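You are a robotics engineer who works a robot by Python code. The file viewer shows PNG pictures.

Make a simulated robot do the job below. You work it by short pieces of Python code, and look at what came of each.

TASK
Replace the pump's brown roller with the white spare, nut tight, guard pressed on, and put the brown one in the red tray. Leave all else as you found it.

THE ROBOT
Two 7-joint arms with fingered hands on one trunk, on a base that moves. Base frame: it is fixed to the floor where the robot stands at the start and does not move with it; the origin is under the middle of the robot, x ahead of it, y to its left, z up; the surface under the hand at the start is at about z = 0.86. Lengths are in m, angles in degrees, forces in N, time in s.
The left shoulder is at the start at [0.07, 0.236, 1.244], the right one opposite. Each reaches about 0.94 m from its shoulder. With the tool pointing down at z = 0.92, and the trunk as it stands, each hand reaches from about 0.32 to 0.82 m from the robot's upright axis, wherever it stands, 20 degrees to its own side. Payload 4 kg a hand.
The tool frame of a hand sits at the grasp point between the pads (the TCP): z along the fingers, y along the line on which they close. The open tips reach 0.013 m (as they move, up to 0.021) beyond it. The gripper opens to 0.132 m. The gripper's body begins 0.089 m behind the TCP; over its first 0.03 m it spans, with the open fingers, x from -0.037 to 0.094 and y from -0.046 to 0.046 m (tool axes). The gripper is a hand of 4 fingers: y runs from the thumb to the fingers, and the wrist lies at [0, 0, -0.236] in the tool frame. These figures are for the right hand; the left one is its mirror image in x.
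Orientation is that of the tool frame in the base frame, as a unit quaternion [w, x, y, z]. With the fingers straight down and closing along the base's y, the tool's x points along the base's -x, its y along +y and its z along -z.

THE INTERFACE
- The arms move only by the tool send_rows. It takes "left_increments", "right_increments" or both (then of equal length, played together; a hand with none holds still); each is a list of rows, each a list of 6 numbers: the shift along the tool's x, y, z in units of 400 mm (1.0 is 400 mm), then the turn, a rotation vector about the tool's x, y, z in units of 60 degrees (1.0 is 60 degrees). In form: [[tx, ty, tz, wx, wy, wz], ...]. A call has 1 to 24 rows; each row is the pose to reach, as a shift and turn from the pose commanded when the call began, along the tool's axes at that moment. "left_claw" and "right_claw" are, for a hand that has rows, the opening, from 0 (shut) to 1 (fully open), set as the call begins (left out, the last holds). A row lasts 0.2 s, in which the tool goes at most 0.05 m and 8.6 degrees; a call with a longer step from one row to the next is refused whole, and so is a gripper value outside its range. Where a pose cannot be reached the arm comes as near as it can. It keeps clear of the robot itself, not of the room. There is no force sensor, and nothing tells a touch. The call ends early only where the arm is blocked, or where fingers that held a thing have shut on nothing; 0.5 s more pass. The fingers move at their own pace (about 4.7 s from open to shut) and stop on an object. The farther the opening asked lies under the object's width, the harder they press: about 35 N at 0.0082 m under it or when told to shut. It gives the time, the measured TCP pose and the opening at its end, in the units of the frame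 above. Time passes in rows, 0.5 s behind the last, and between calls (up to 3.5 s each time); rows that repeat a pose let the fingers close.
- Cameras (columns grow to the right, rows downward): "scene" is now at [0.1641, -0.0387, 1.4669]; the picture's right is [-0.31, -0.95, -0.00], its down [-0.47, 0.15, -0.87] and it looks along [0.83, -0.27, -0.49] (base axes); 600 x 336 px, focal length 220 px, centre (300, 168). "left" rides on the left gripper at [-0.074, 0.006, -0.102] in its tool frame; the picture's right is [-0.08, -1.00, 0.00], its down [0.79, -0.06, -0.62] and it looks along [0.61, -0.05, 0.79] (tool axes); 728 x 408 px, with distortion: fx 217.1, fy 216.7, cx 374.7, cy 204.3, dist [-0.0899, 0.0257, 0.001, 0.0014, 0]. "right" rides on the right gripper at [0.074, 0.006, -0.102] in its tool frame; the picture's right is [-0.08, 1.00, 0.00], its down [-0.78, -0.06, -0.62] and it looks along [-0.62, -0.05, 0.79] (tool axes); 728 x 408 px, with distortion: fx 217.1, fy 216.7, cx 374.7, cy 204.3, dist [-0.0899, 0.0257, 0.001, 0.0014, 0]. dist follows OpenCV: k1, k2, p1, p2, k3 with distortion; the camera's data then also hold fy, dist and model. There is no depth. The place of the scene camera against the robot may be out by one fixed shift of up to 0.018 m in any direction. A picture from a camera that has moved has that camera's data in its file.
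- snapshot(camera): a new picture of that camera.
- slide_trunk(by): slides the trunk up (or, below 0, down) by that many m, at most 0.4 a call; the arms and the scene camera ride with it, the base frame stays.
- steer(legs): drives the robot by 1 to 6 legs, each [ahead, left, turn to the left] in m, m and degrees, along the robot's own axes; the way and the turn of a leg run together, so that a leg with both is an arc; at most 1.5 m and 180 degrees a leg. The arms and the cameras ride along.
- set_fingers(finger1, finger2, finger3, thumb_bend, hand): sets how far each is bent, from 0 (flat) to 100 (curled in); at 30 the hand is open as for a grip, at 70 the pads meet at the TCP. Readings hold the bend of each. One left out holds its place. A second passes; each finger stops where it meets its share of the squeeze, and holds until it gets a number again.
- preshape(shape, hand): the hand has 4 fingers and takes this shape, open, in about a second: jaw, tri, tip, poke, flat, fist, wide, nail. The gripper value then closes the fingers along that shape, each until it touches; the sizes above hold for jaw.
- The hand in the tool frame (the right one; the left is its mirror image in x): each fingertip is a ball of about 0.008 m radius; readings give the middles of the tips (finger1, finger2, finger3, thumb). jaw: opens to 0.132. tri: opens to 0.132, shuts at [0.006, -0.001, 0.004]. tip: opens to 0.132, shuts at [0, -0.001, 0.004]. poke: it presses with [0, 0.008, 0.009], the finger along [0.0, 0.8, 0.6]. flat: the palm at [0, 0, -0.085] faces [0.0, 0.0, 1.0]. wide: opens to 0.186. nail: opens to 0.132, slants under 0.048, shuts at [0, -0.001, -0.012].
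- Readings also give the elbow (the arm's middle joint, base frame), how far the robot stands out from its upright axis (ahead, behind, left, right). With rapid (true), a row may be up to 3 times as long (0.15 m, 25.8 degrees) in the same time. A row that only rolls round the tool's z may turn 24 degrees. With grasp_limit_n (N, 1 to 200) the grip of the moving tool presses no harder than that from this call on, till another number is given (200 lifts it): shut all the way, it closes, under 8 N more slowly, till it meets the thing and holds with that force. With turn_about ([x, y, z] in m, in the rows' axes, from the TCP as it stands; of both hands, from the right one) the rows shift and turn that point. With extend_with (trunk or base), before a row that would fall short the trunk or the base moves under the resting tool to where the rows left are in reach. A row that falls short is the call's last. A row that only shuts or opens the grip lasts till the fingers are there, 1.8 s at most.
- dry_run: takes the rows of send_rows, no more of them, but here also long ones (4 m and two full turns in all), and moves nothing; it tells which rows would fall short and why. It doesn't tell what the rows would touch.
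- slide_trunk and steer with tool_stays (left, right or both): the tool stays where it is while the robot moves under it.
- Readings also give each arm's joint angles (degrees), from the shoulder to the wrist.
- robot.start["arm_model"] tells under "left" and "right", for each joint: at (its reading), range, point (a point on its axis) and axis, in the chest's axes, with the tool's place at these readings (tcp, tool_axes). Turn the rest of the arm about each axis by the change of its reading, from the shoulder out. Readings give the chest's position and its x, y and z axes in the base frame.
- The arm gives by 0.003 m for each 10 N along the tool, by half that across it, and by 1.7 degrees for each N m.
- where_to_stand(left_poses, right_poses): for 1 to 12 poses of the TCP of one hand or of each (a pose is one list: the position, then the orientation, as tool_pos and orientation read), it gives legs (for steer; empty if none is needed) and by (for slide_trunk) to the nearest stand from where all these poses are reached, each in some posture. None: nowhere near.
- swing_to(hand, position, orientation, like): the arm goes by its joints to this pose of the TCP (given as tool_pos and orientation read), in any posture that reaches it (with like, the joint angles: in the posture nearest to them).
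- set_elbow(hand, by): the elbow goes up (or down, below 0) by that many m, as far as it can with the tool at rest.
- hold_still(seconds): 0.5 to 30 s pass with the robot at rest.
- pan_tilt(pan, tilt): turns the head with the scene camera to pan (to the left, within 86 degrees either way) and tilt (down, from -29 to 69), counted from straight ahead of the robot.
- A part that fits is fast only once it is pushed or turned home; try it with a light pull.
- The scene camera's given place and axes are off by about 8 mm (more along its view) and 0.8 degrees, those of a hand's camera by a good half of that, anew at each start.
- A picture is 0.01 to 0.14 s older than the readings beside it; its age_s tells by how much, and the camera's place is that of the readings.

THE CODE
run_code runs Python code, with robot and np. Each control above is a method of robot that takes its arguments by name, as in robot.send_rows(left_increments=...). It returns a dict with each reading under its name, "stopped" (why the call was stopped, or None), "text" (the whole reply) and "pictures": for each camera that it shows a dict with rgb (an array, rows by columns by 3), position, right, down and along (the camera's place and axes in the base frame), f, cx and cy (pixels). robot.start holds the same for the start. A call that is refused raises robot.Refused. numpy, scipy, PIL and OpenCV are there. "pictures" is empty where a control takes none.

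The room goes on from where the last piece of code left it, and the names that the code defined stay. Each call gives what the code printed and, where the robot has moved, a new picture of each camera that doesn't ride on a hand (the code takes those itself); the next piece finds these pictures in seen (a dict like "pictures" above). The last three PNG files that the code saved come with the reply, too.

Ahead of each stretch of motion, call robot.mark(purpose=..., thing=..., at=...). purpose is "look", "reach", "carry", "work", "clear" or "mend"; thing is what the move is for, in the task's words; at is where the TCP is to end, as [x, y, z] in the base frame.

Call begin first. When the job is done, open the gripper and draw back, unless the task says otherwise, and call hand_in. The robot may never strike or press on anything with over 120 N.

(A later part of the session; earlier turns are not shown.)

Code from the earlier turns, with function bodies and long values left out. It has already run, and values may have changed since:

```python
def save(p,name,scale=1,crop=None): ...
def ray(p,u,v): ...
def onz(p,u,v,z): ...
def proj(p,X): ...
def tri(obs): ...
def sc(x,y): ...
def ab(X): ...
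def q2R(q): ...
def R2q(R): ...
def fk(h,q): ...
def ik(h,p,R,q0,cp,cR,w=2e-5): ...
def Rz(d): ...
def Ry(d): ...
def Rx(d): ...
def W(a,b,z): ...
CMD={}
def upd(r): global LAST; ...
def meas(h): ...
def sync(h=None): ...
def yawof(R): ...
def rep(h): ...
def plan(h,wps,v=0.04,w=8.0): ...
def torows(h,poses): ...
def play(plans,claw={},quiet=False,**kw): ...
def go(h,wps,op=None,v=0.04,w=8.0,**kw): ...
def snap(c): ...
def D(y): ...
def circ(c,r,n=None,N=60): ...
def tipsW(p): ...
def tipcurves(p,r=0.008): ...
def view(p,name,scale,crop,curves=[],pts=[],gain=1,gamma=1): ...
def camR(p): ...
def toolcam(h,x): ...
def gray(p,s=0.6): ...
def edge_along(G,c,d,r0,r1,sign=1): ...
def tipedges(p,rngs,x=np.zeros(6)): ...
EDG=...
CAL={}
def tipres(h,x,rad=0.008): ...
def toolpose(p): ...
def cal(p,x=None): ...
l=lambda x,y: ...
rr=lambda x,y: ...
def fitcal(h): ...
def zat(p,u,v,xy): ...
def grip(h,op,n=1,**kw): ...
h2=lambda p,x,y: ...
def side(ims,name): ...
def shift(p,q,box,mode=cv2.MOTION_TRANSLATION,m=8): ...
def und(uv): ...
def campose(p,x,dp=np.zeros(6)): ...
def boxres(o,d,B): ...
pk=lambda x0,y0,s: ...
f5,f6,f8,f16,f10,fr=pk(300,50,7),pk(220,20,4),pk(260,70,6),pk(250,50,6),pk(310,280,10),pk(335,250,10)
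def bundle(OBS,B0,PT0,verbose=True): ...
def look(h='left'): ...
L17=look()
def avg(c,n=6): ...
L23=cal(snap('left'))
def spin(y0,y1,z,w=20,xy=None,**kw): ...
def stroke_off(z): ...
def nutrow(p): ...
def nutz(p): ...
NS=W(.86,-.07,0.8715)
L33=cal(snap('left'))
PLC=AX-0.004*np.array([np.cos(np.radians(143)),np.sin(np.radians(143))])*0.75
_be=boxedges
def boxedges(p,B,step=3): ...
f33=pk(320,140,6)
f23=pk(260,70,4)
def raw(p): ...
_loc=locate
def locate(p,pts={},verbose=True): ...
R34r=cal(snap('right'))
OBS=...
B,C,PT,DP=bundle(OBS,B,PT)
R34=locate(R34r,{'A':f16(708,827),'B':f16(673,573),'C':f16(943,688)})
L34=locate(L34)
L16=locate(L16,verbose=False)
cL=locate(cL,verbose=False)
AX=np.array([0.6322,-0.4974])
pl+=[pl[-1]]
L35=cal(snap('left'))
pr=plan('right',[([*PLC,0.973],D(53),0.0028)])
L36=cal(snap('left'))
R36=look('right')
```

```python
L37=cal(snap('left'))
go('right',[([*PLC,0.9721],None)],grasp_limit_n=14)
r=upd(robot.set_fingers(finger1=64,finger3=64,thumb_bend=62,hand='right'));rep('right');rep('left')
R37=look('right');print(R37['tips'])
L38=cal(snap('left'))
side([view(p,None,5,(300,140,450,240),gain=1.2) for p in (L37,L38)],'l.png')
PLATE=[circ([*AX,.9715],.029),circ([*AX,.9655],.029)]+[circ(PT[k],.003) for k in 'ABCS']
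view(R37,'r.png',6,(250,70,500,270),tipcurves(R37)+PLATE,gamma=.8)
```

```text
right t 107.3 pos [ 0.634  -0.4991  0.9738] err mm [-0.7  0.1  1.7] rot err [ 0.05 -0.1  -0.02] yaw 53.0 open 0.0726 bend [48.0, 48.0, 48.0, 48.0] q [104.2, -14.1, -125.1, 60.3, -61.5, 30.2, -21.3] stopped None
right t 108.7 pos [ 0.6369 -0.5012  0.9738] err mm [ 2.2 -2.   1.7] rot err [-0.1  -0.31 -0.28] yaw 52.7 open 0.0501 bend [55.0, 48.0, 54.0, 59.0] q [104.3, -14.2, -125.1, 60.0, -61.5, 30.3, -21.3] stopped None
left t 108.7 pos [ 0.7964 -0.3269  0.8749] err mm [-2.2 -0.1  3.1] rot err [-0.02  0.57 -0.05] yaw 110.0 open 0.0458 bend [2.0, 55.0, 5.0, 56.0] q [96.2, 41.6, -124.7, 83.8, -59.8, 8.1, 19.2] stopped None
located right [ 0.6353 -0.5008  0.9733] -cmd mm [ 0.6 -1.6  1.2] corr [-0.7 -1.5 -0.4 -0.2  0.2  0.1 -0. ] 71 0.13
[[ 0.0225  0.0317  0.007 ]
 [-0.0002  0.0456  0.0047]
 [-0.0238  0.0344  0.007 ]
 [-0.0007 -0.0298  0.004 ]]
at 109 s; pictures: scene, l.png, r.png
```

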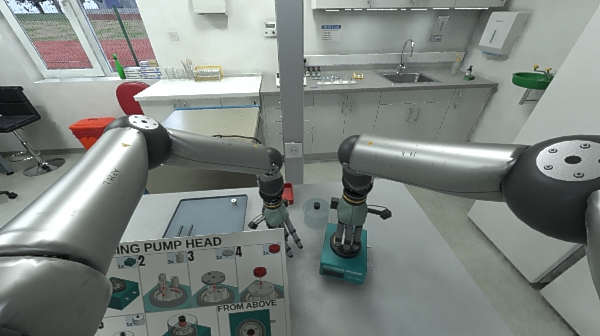

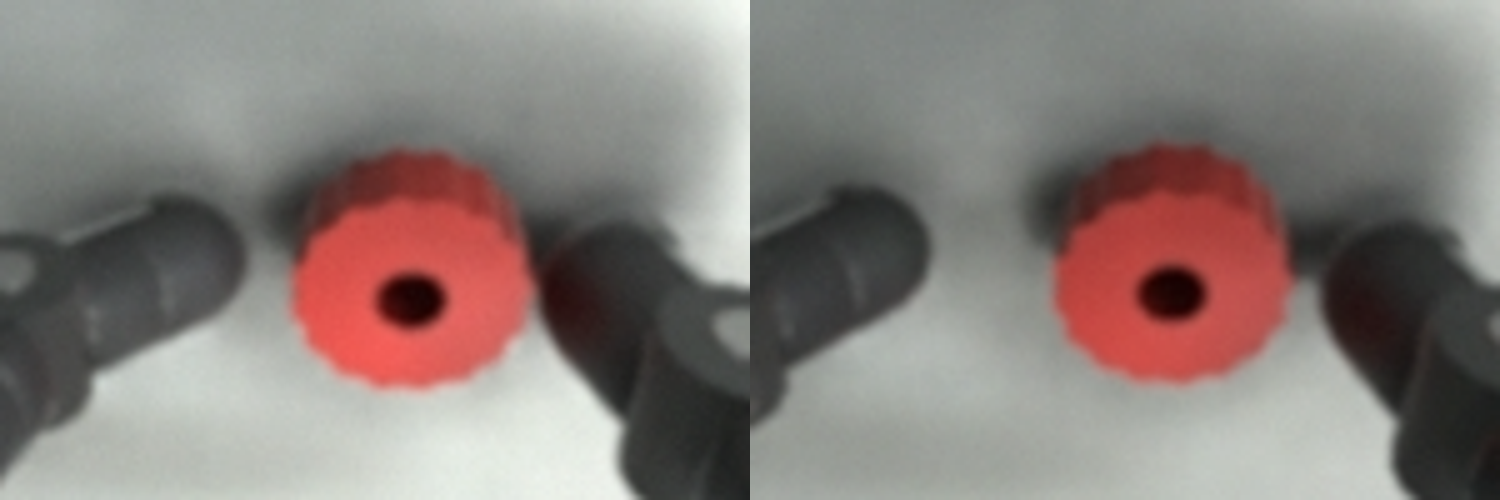

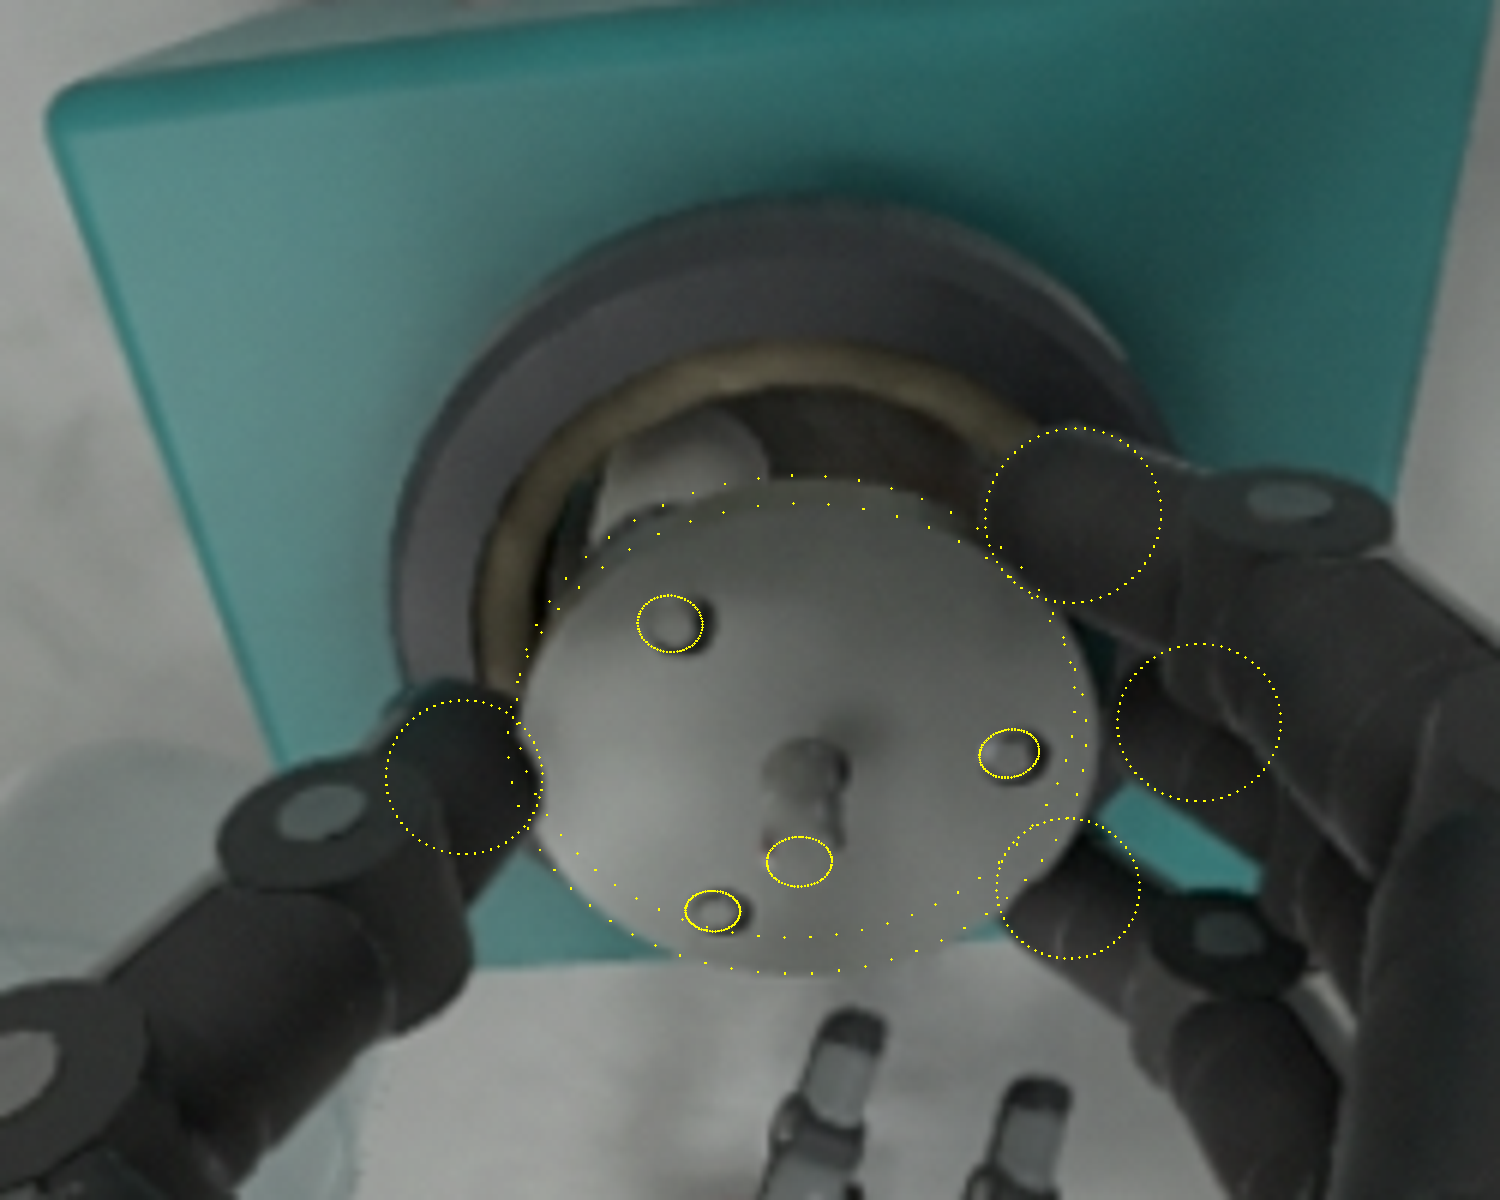

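```python
R38=look('right')
yt=D(53)[:,1]
PL2=R38['tp'][:2]-0.0007*yt[:2];print(PL2)
robot.mark(purpose='work',thing='rotor plate',at=[*PL2,1.0])
pl=plan('left',[([NS[0]+0.002,NS[1]+0.001,0.88],None,0.004),([NS[0]+0.002,NS[1]+0.001,0.915],None,0.012)])
pr=plan('right',[([*PL2,0.9735],None,0.002),([*PL2,0.977],None,0.0012)])
play({'left':pl,'right':pr+[pr[-1]]})
L39=look();R39=look('right');print(R39['tips'])
view(R39,'r.png',6,(250,70,500,270),[circ(PT[k],.003) for k in 'ABCS'],gamma=.8)
view(L39,'l.png',2,(0,0,728,408))
```

```text
located right [ 0.6353 -0.5008  0.9733] -cmd mm [ 0.6 -1.6  1.2] corr [-0.7 -1.5 -0.3 -0.2  0.2  0.1 -0. ] 73 0.18
[ 0.6359 -0.5013]
left t 110.3 pos [ 0.8005 -0.3248  0.9152] err mm [-0.1  1.   0.2] rot err [-0.03  0.16  0.2 ] yaw 110.2 open 0.0445 bend [2.0, 56.0, 3.0, 57.0] q [100.6, 43.5, -123.3, 86.8, -64.4, 9.0, 19.6] stopped None
right t 110.3 pos [ 0.6375 -0.5012  0.9777] err mm [1.6 0.1 0.7] rot err [-0.   -0.26 -0.28] yaw 52.7 open 0.0501 bend [54.0, 48.0, 53.0, 59.0] q [104.7, -14.2, -125.0, 60.0, -61.7, 30.6, -21.5] stopped None
located left [ 0.7994 -0.3256  0.9148] -cmd mm [-1.2  0.2 -0.2] corr [-0.4 -0.3  0.8 -0.   0.1  0.   0. ] 32 0.18
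located right [ 0.6369 -0.5021  0.977 ] -cmd mm [ 1.1 -0.8 -0. ] corr [ 0.2 -0.5 -1.9 -0.1  0.   0.   0. ] 71 0.08
[[ 0.0235  0.0331  0.0069]
 [-0.0002  0.0456  0.0047]
 [-0.023   0.0352  0.008 ]
 [ 0.     -0.028   0.0041]]
at 110 s; pictures: scene, r.png, l.png
```

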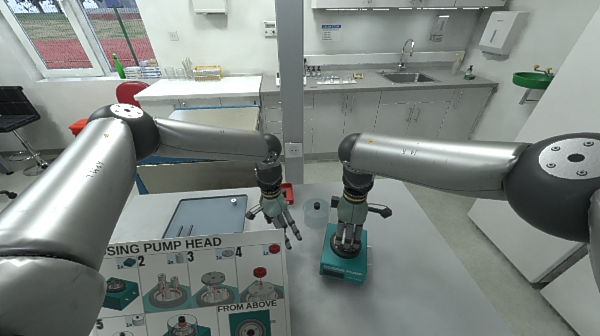

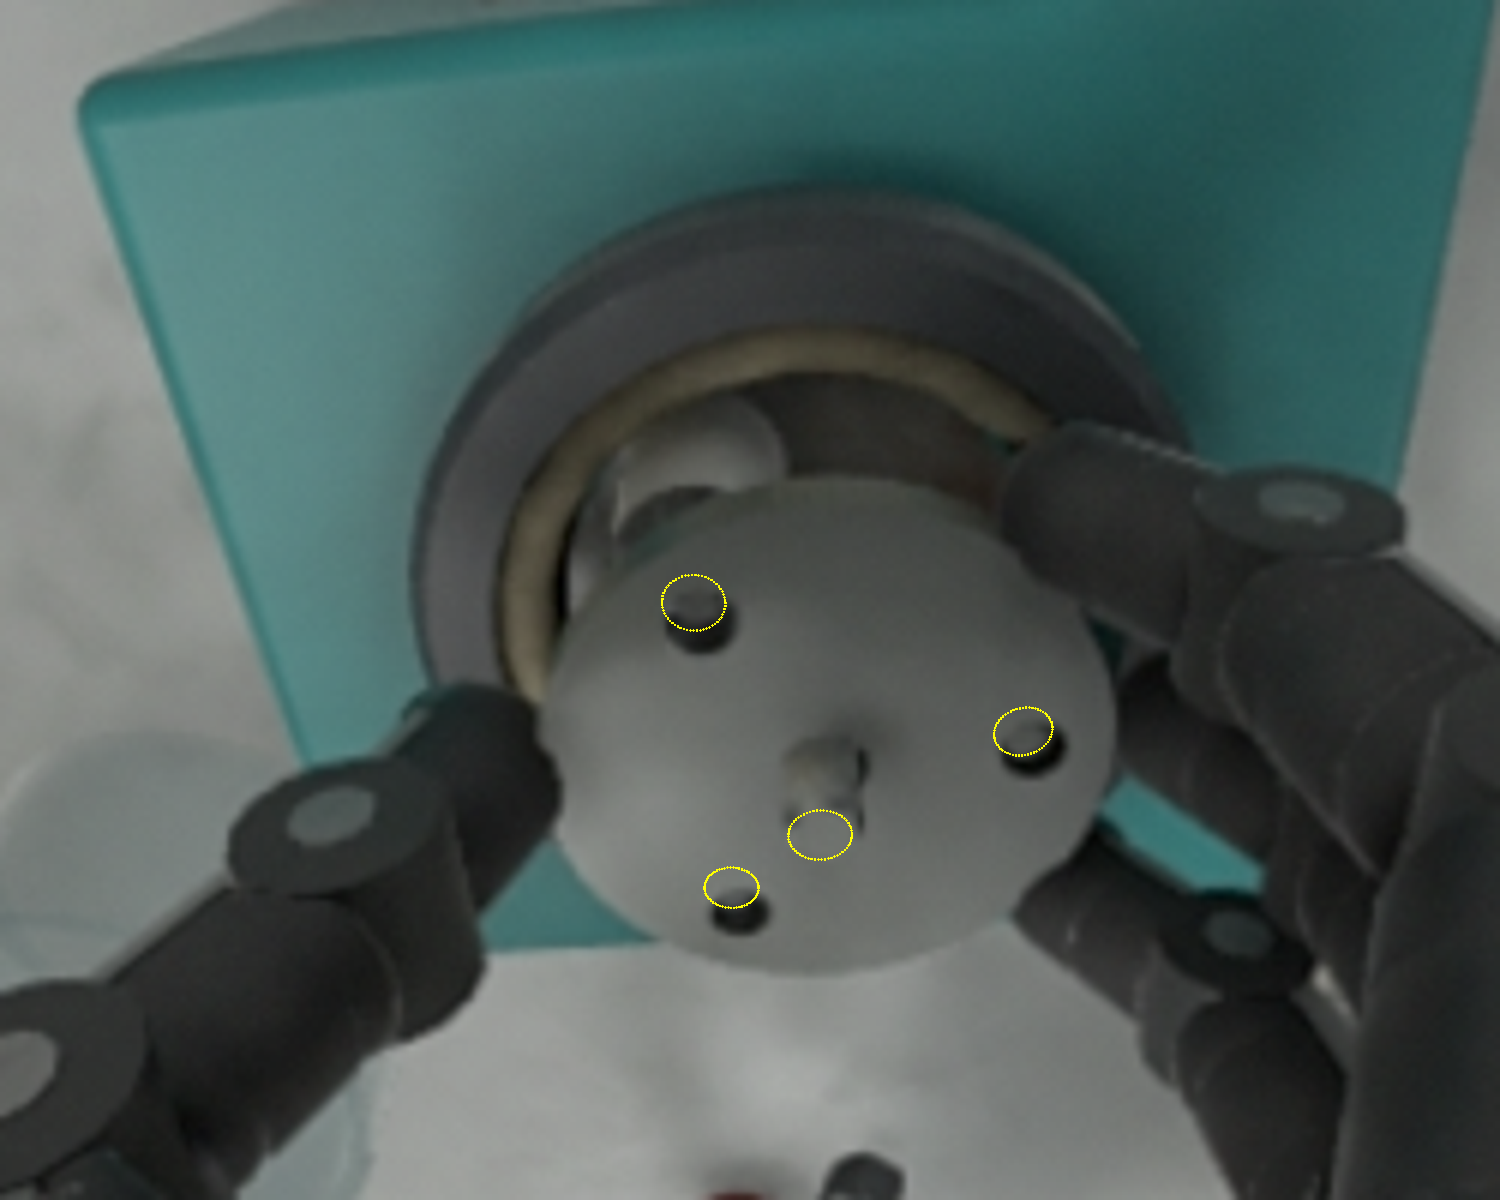

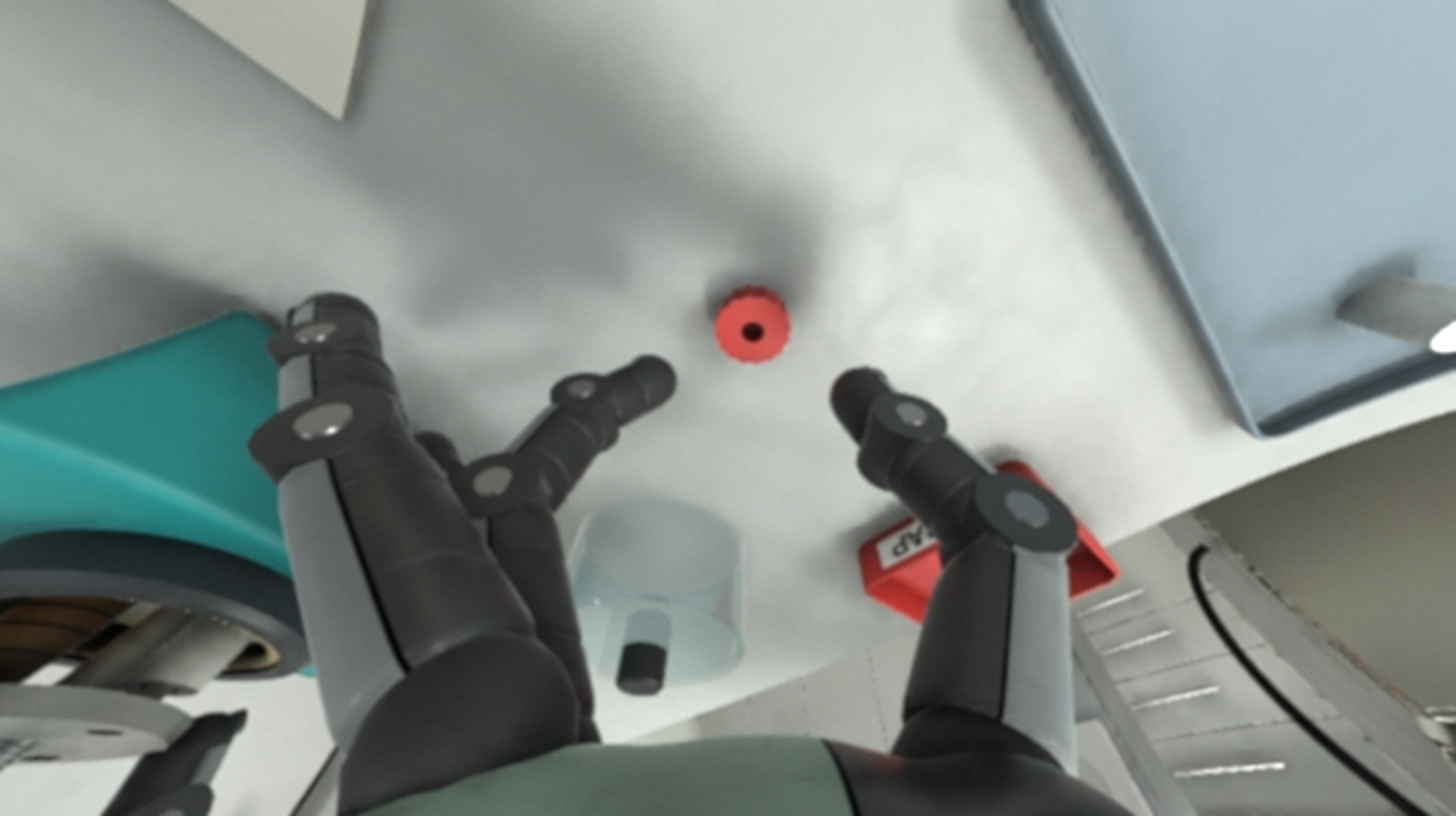

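```python
r=upd(robot.set_fingers(finger2=54,hand='right'));rep('right')
R40=look('right');print(R40['tips'])
view(R40,'r.png',6,(250,70,500,270),[circ(PT[k],.003) for k in 'ABCS'],gamma=.8)
```

```text
right t 111.3 pos [ 0.6361 -0.5009  0.9772] err mm [0.2 0.4 0.2] rot err [ 0.05 -0.1  -0.18] yaw 52.8 open 0.0501 bend [55.0, 50.0, 54.0, 61.0] q [104.7, -14.1, -125.0, 60.0, -61.8, 30.8, -21.6] stopped None
located right [ 0.6361 -0.5015  0.9772] -cmd mm [ 0.2 -0.2  0.2] corr [-0.2 -1.1 -0.9 -0.1  0.1  0.   0. ] 70 0.1
[[ 0.0229  0.0324  0.0065]
 [-0.0008  0.0421  0.0049]
 [-0.0237  0.0342  0.0074]
 [ 0.0004 -0.028   0.0043]]
at 111 s; pictures: scene, r.png
```

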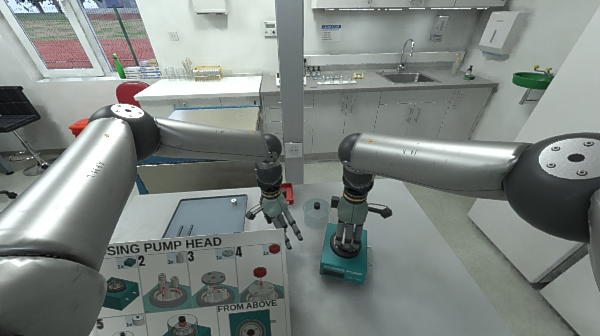

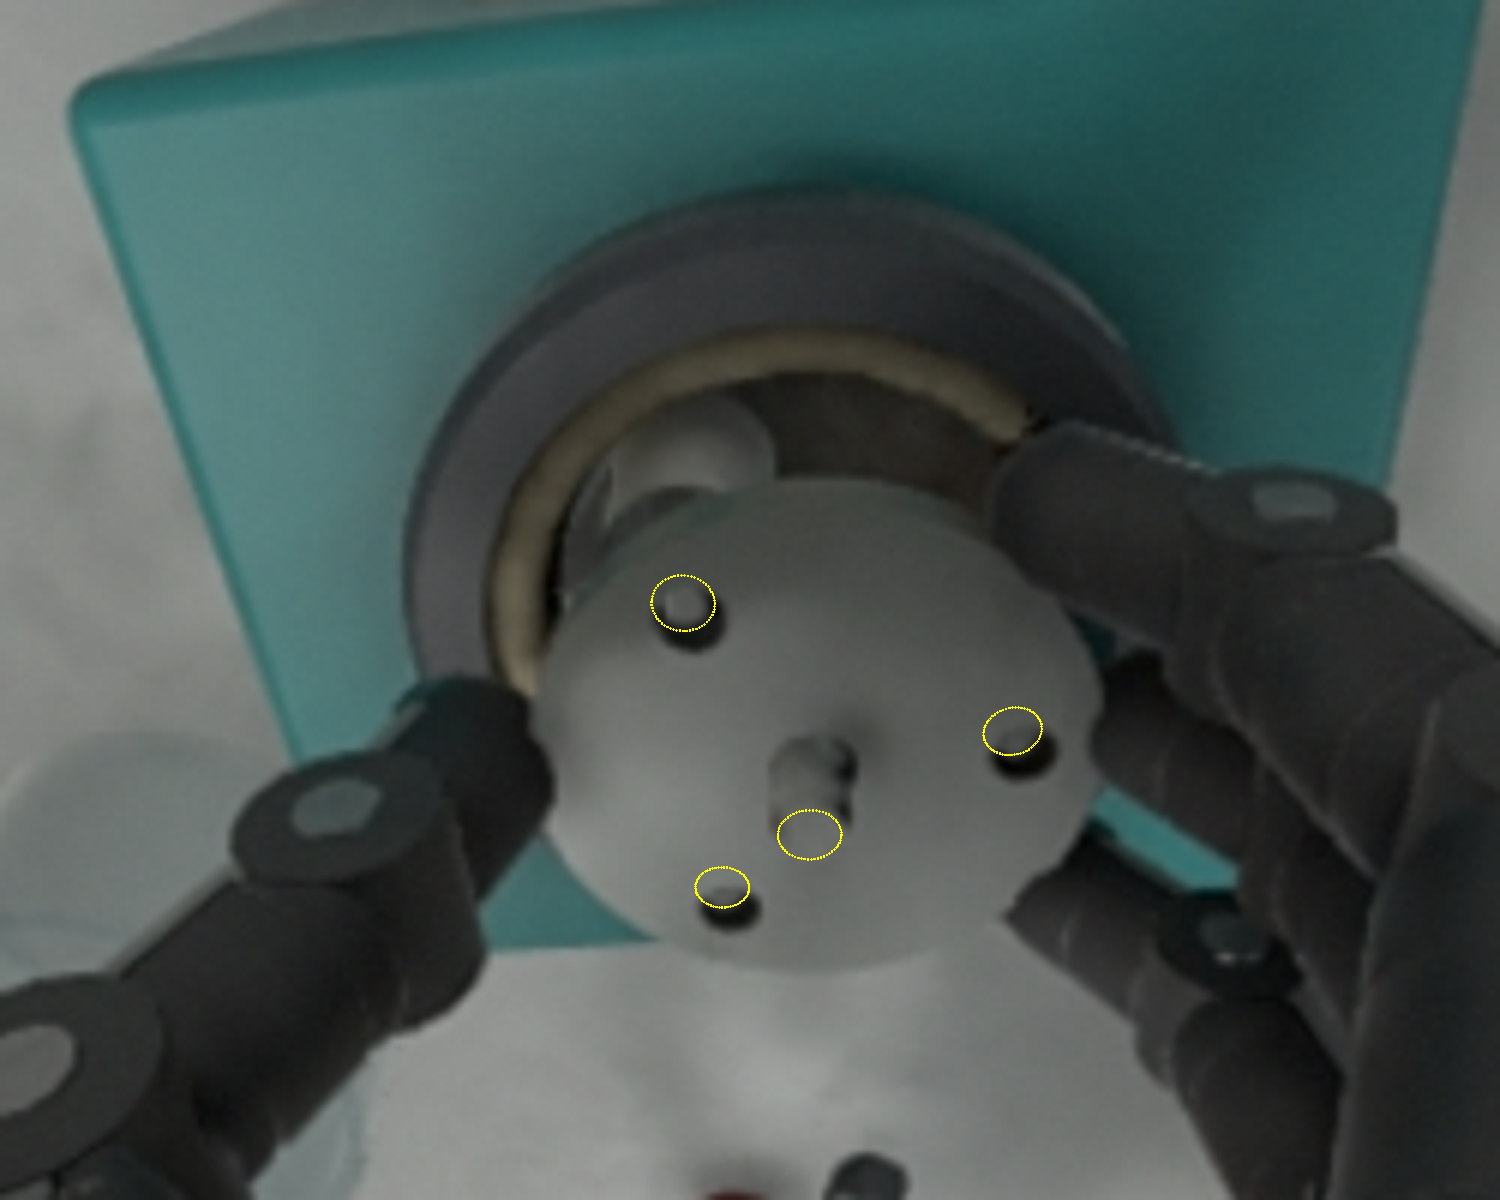

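```python
PL3=PL2-0.001*yt[:2]
go('right',[([*PL3,0.979],None,0.002),([*PL3,0.988],None,0.003)])
R41=look('right')
go('right',[([*PL3,1.0],None,0.003)])
R42=look('right');print(R42['tips'])
side([view(p,None,4,(290,100,470,250),[circ(PT[k],.003) for k in 'ABCS'],gamma=.8) for p in (R41,R42)],'r.png')
```

```text
right t 112.7 pos [ 0.6364 -0.5027  0.9889] err mm [-0.2 -0.8  0.9] rot err [ 0.05 -0.1  -0.02] yaw 53.0 open 0.0501 bend [55.0, 49.0, 54.0, 61.0] q [105.8, -14.0, -124.6, 60.1, -62.5, 31.6, -21.9] stopped None
located right [ 0.6364 -0.5019  0.988 ] -cmd mm [-0.2 -0.1 -0. ] corr [-1.3 -1.1  1.2 -0.1  0.2 -0.1 -0.1] 66 0.1
right t 113.8 pos [ 0.636  -0.5028  1.0007] err mm [-0.6 -0.9  0.7] rot err [ 0.05 -0.1  -0.02] yaw 53.0 open 0.0501 bend [55.0, 49.0, 53.0, 61.0] q [107.1, -13.8, -124.1, 60.4, -63.2, 32.5, -22.1] stopped None
located right [ 0.6367 -0.5017  0.9999] -cmd mm [ 0.   0.1 -0.1] corr [ 0.  -0.  -0.6 -0.1  0.   0.1  0. ] 62 0.12
[[ 0.0227  0.033   0.0071]
 [-0.0008  0.0421  0.0049]
 [-0.0228  0.0351  0.007 ]
 [ 0.0004 -0.028   0.0043]]
at 114 s; pictures: scene, r.png
```

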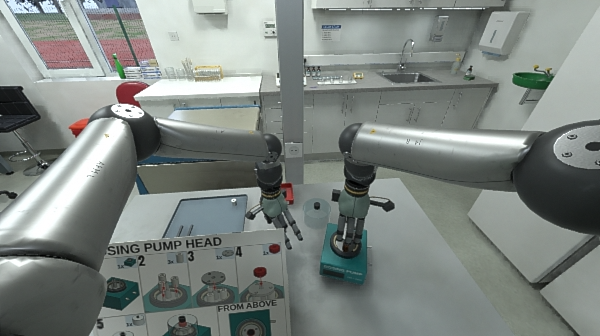

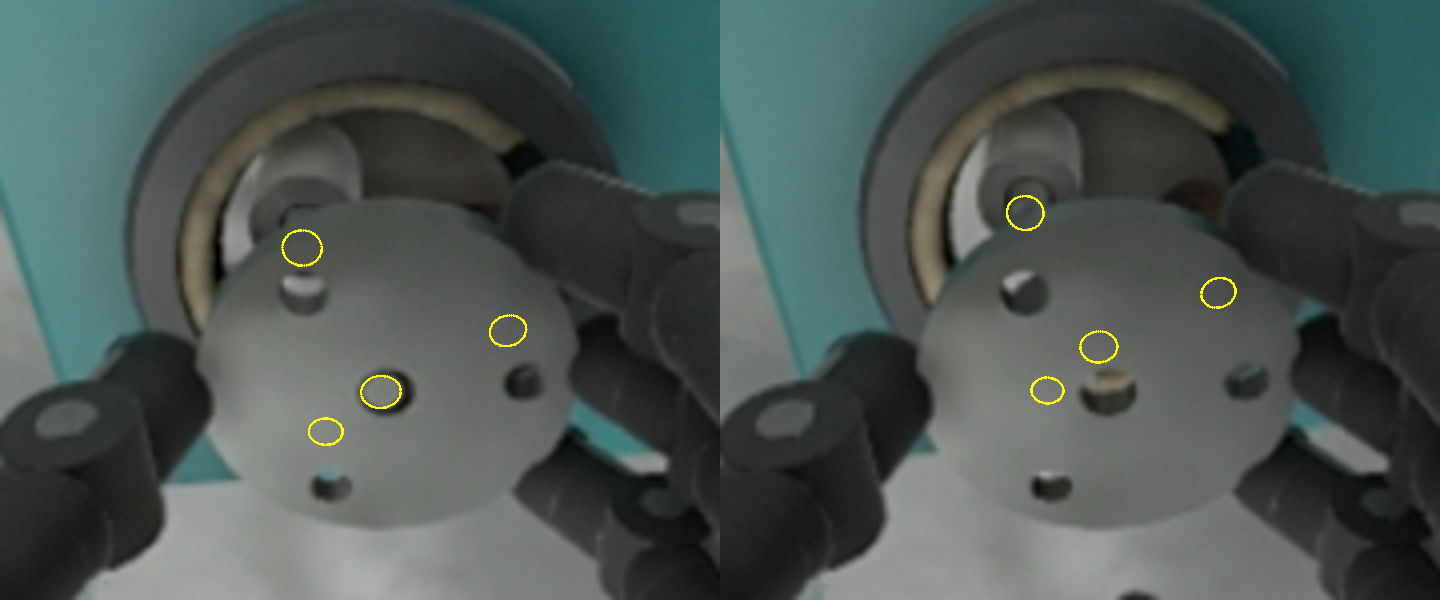

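```python
PC=np.array([0.6154,-0.4845])
robot.mark(purpose='reach',thing='brown roller',at=[*PC,0.963])
pr=plan('right',[([0.615,-0.51,1.012],D(50),0.025),([0.52,-0.52,1.01],D(28),0.035),([0.44,-0.51,0.995],D(8),0.03)])
pl=plan('left',[(W(.862,-.07,0.99),D(112),0.025),(W(.862,-.13,1.03),D(120),0.025),(W(.80,-.24,1.03),D(134),0.032),([*PC,1.012],D(142.5),0.025)])
print(len(pr),len(pl))
play({'left':pl,'right':pr},claw={'left':0.038/0.132})
```

```text
8 15
left t 118.0 pos [ 0.6148 -0.4842  1.0118] err mm [-0.6  0.3 -0.2] rot err [-0.36  0.    0.05] yaw 142.6 open 0.0393 bend [2.0, 59.0, 1.0, 58.0] q [106.7, 18.2, -112.8, 90.5, -72.0, 15.4, 80.5] stopped None
right t 118.0 pos [ 0.4414 -0.5106  0.9958] err mm [ 1.4 -0.6  0.8] rot err [0.21 0.24 0.02] yaw 8.0 open 0.0501 bend [55.0, 49.0, 53.0, 61.0] q [106.1, 19.4, -110.1, 110.9, -71.1, 9.1, 35.8] stopped None
at 118 s; pictures: scene
```

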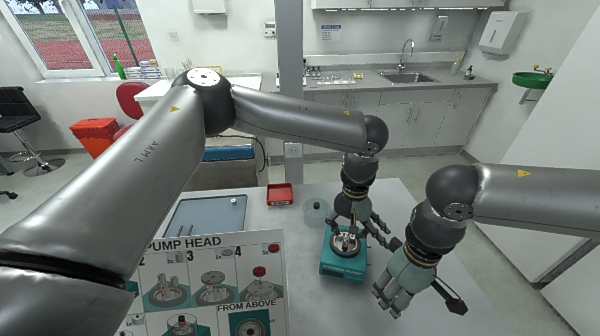

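```python
L43=look();R43=look('right');print(L43['tips'][[1,3]])
ROL=[circ([*PC,.9655],.009),circ([*PC,.937],.009)]+[circ(PT[k],.003) for k in 'ABCS']
view(L43,'l.png',9,(300,90,460,220),ROL,gamma=.8)
view(R43,'r.png',6,(280,140,490,360),ROL,gamma=.7)
```

```text
located left [ 0.6149 -0.4865  1.0111] -cmd mm [-0.5 -2.  -0.9] corr [-0.9 -3.1 -0.3 -0.4  0.2  0.4  0. ] 99 0.17
located right [ 0.4405 -0.5106  0.9955] -cmd mm [ 0.5 -0.6  0.5] corr [-0.9 -0.4 -0.1 -0.   0.  -0.1 -0.1] 32 0.09
[[ 0.0001  0.0273  0.0052]
 [-0.0005 -0.0295  0.0025]]
at 118 s; pictures: l.png, r.png
```

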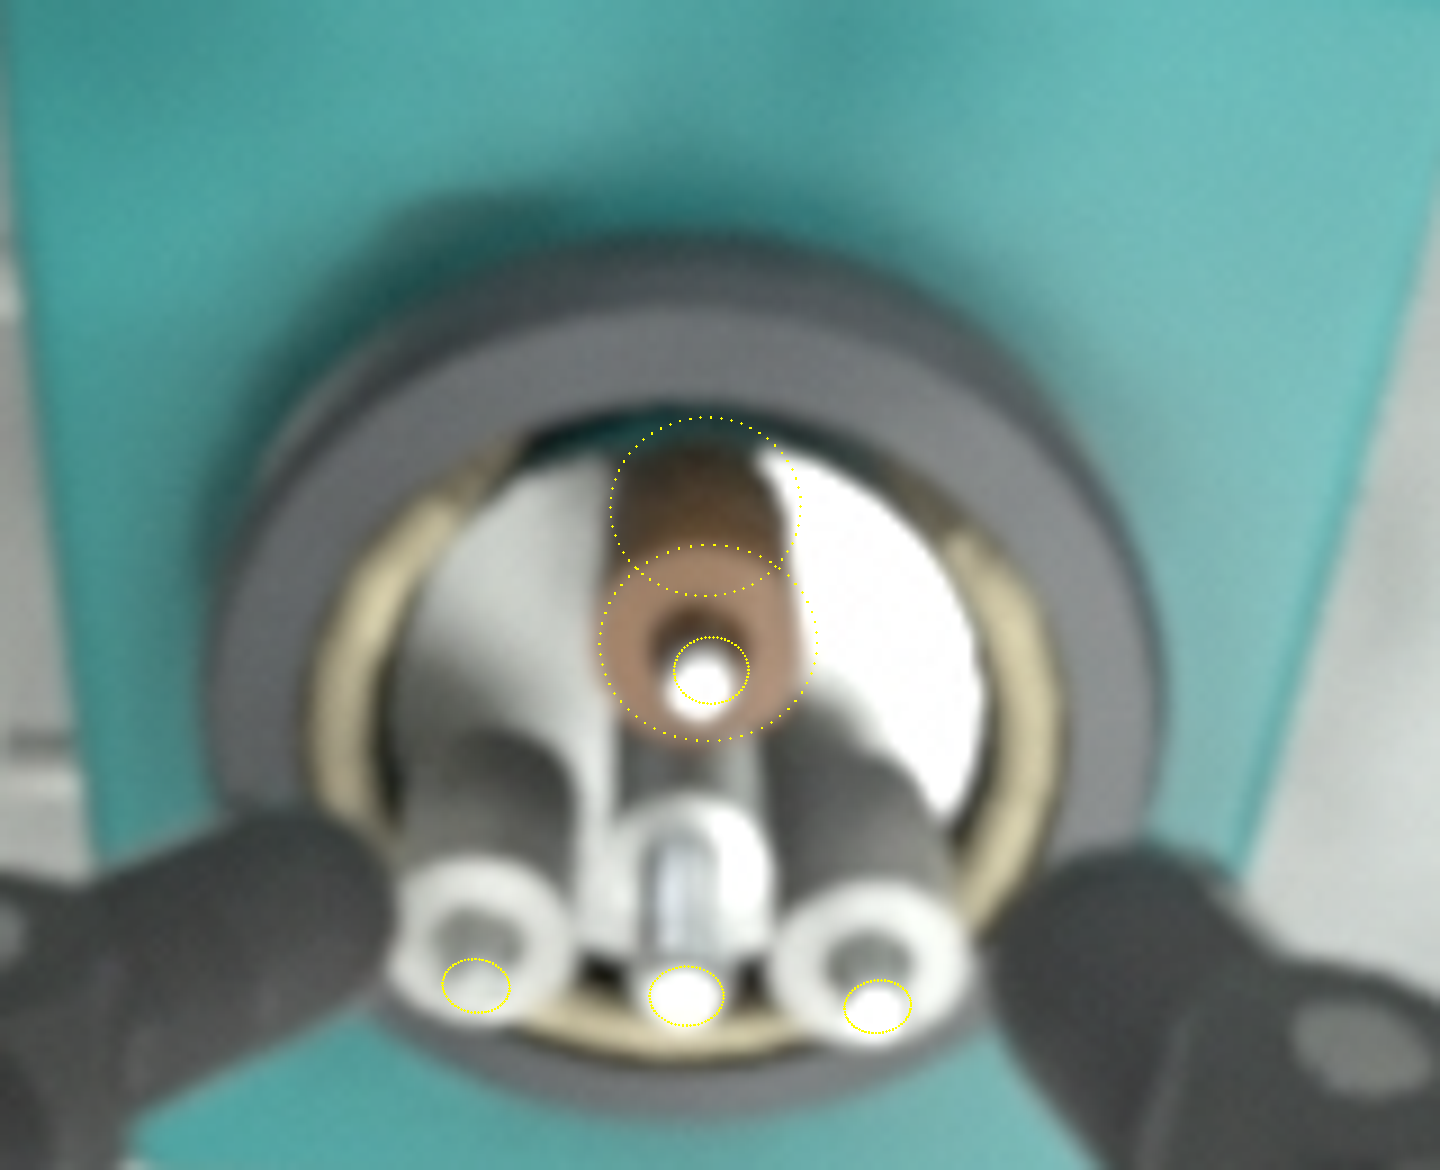

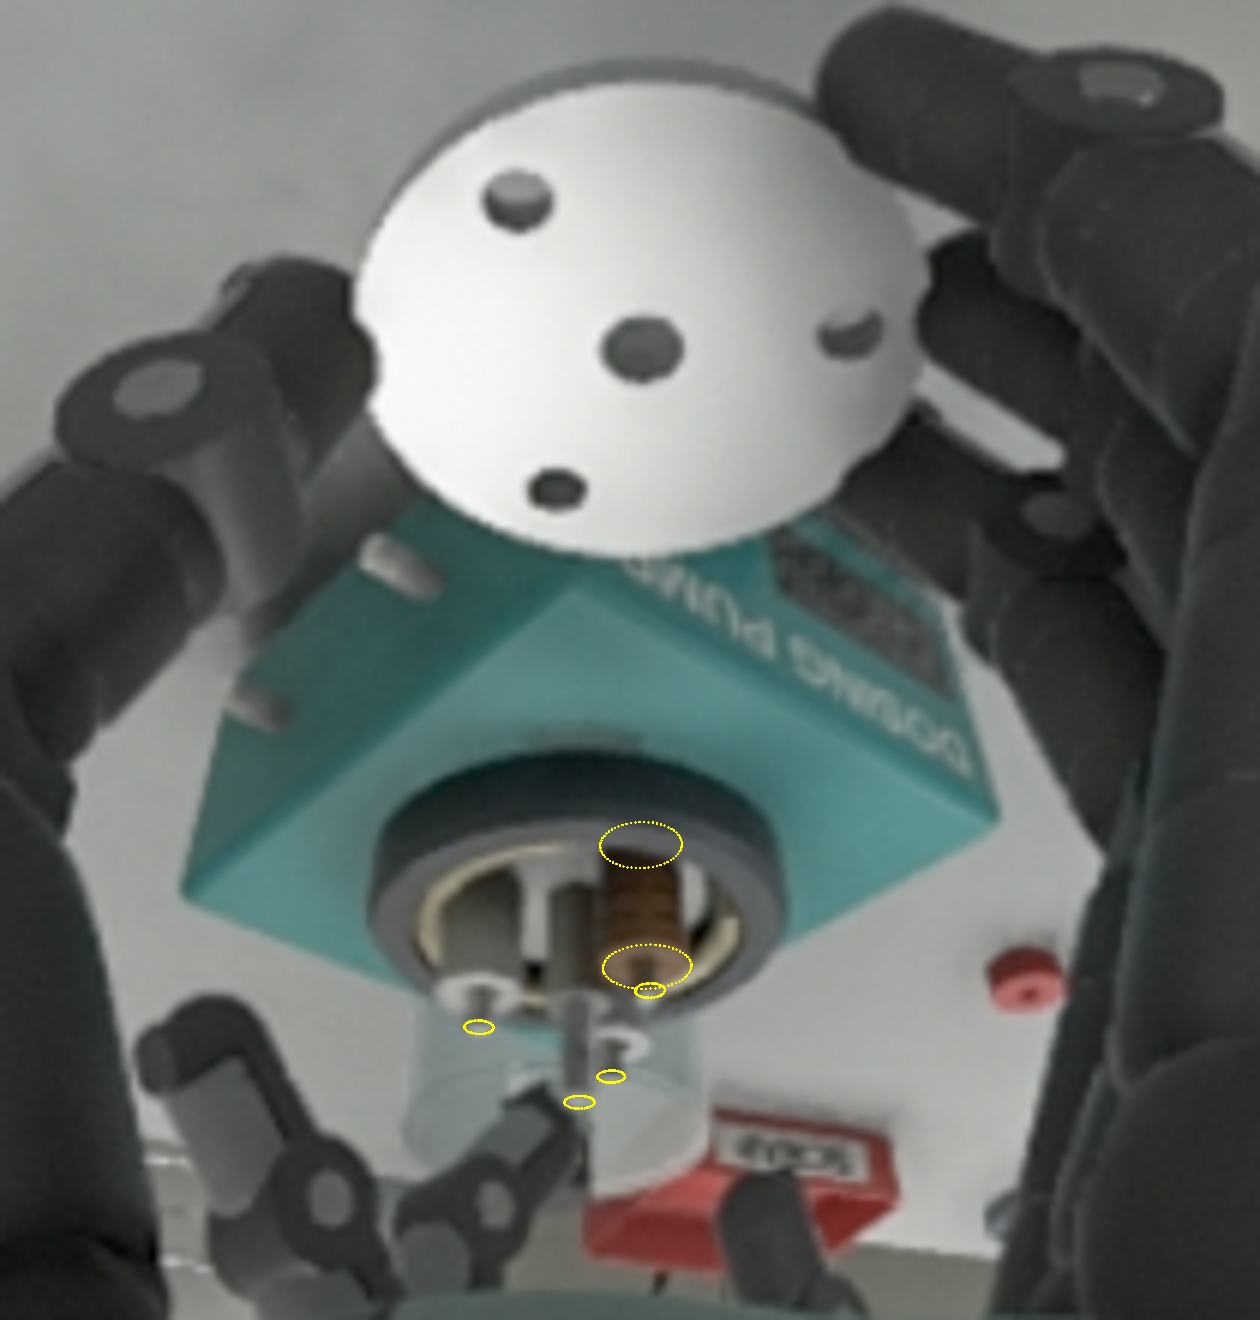

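```python
f43=pk(300,90,9);fr43=pk(280,140,6)
print(tri([(L43,*f43(700,686)),(R43,*fr43(647,995)),(R34,*f16(942,688)),(L16,*f16(873,757))]),onz(L43,*f43(700,686),.972),onz(L43,*f43(697,649),.965))
PT['C']=np.array([0.6155,-0.4849,0.972]);PC=PT['C'][:2].copy()
go('left',[([PC[0]+.0003,PC[1]+.001,0.98],None,0.011),([PC[0]+.0003,PC[1]+.001,0.964],None,0.004)],op=0.031)
L44=look();print(L44['tips'][[1,3]])
ROL=[circ([*PC,.965],.0085),circ([*PC,.940],.0085)]+[circ(PT[k],.0026) for k in 'ABCS']
view(L44,'l.png',9,(300,120,460,250),ROL+tipcurves(L44),gamma=.8)
```

```text
(array([ 0.6152, -0.4849,  0.9718]), [0.0004, 0.0003, 0.0001, 0.0002]) [ 0.6152 -0.4853  0.972 ] [ 0.6153 -0.4856  0.965 ]
left t 119.7 pos [ 0.6152 -0.4845  0.9626] err mm [-0.6 -0.6 -1.4] rot err [-0.22  0.07  0.16] yaw 142.7 open 0.0305 bend [1.0, 61.0, 0.0, 61.0] q [102.7, 17.2, -115.8, 89.0, -68.0, 12.3, 80.4] stopped None
located left [ 0.6145 -0.4854  0.9645] -cmd mm [-1.3 -1.5  0.5] corr [-1.1 -2.1  0.9 -0.6 -0.1  0.3 -0. ] 100 0.21
[[ 0.0006  0.0227  0.0049]
 [-0.0005 -0.0248  0.004 ]]
at 120 s; pictures: scene, l.png
```

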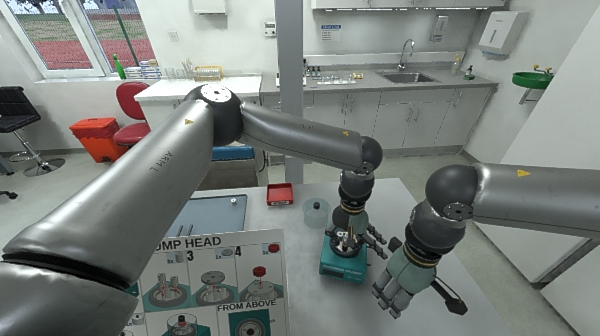

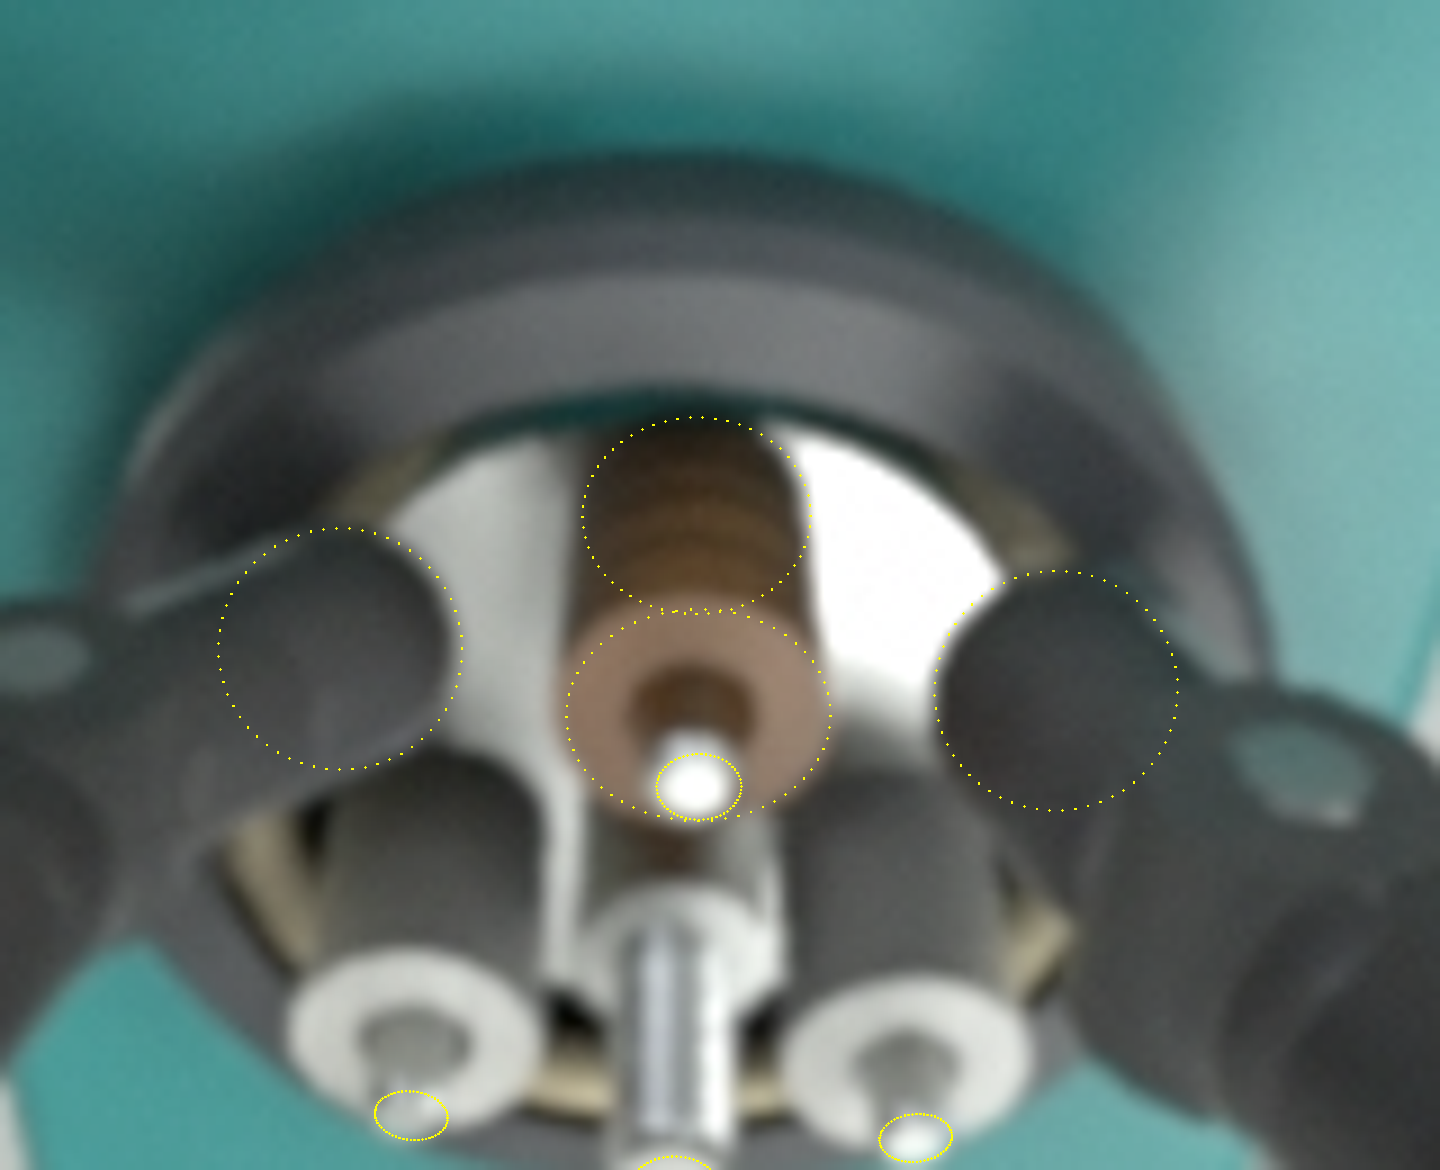

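```python
PT['C']=np.array([0.6153,-0.4851,0.972]);PC=PT['C'][:2].copy()
L45=look()
CMD['left']=(CMD['left'][0]+np.r_[(L45['tp']-CMD['left'][0])[:2],0],CMD['left'][1])
PCg=PC+0.0005*D(142.5)[:2,1]
go('left',[([*PCg,0.9635],None)],op=0,grasp_limit_n=10)
grip('left',0)
L46=look();print(L46['tips'][[1,3]])
robot.mark(purpose='work',thing='brown roller',at=[*PC,1.005])
go('left',[([*PCg,0.975],None,0.003),([*PCg,1.002],None,0.006)])
L47=look();R47=look('right');print(L47['tips'][[1,3]])
side([view(p,None,7,(325,120,430,240),[circ(PT['C'],.0026)],gamma=.8) for p in (L46,L47)],'l.png')
view(R47,'r.png',10,(330,260,450,360),[circ(PT['C'],.0026)],gamma=.7)
```

```text
located left [ 0.6147 -0.4855  0.9644] -cmd mm [-1.1 -1.6  0.4] corr [-1.  -2.1  0.8 -0.5  0.1  0.3 -0. ] 100 0.16
left t 121.4 pos [ 0.6161 -0.4832  0.9625] err mm [ 1.1  2.3 -1. ] rot err [ 0.07  0.22 -0.06] yaw 142.4 open 0.014 bend [11.0, 66.0, 11.0, 66.0] q [102.6, 17.2, -115.9, 89.0, -67.9, 12.3, 80.3] stopped None
left t 122.1 pos [ 0.6162 -0.4832  0.9625] err mm [ 1.2  2.3 -1. ] rot err [ 0.07  0.22 -0.06] yaw 142.4 open 0.0141 bend [23.0, 66.0, 18.0, 66.0] q [102.6, 17.2, -115.9, 89.0, -67.9, 12.3, 80.4] stopped None
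located left [ 0.6152 -0.4855  0.9623] -cmd mm [ 0.2  0.  -1.2] corr [-1.3 -1.9 -0.2 -0.4  0.3  0.5  0. ] 107 0.14
[[ 0.0001  0.0134  0.0055]
 [-0.0002 -0.016   0.0027]]
left t 124.3 pos [ 0.615  -0.4842  1.003 ] err mm [0.  1.3 1. ] rot err [0.07 0.22 0.05] yaw 142.6 open 0.0139 bend [22.0, 66.0, 13.0, 65.0] q [106.1, 18.0, -113.6, 90.2, -71.3, 15.1, 80.5] stopped None
located left [ 0.6152 -0.4855  1.0018] -cmd mm [ 0.2  0.  -0.2] corr [-0.3 -2.  -0.3 -0.2 -0.   0.1  0. ] 93 0.2
located right [ 0.4406 -0.5099  0.9955] -cmd mm [0.6 0.1 0.5] corr [-0.7 -0.3 -0.1 -0.   0.  -0.  -0.1] 28 0.11
[[ 0.0003  0.015   0.0051]
 [ 0.0001 -0.0169  0.0025]]
at 124 s; pictures: scene, l.png, r.png
```

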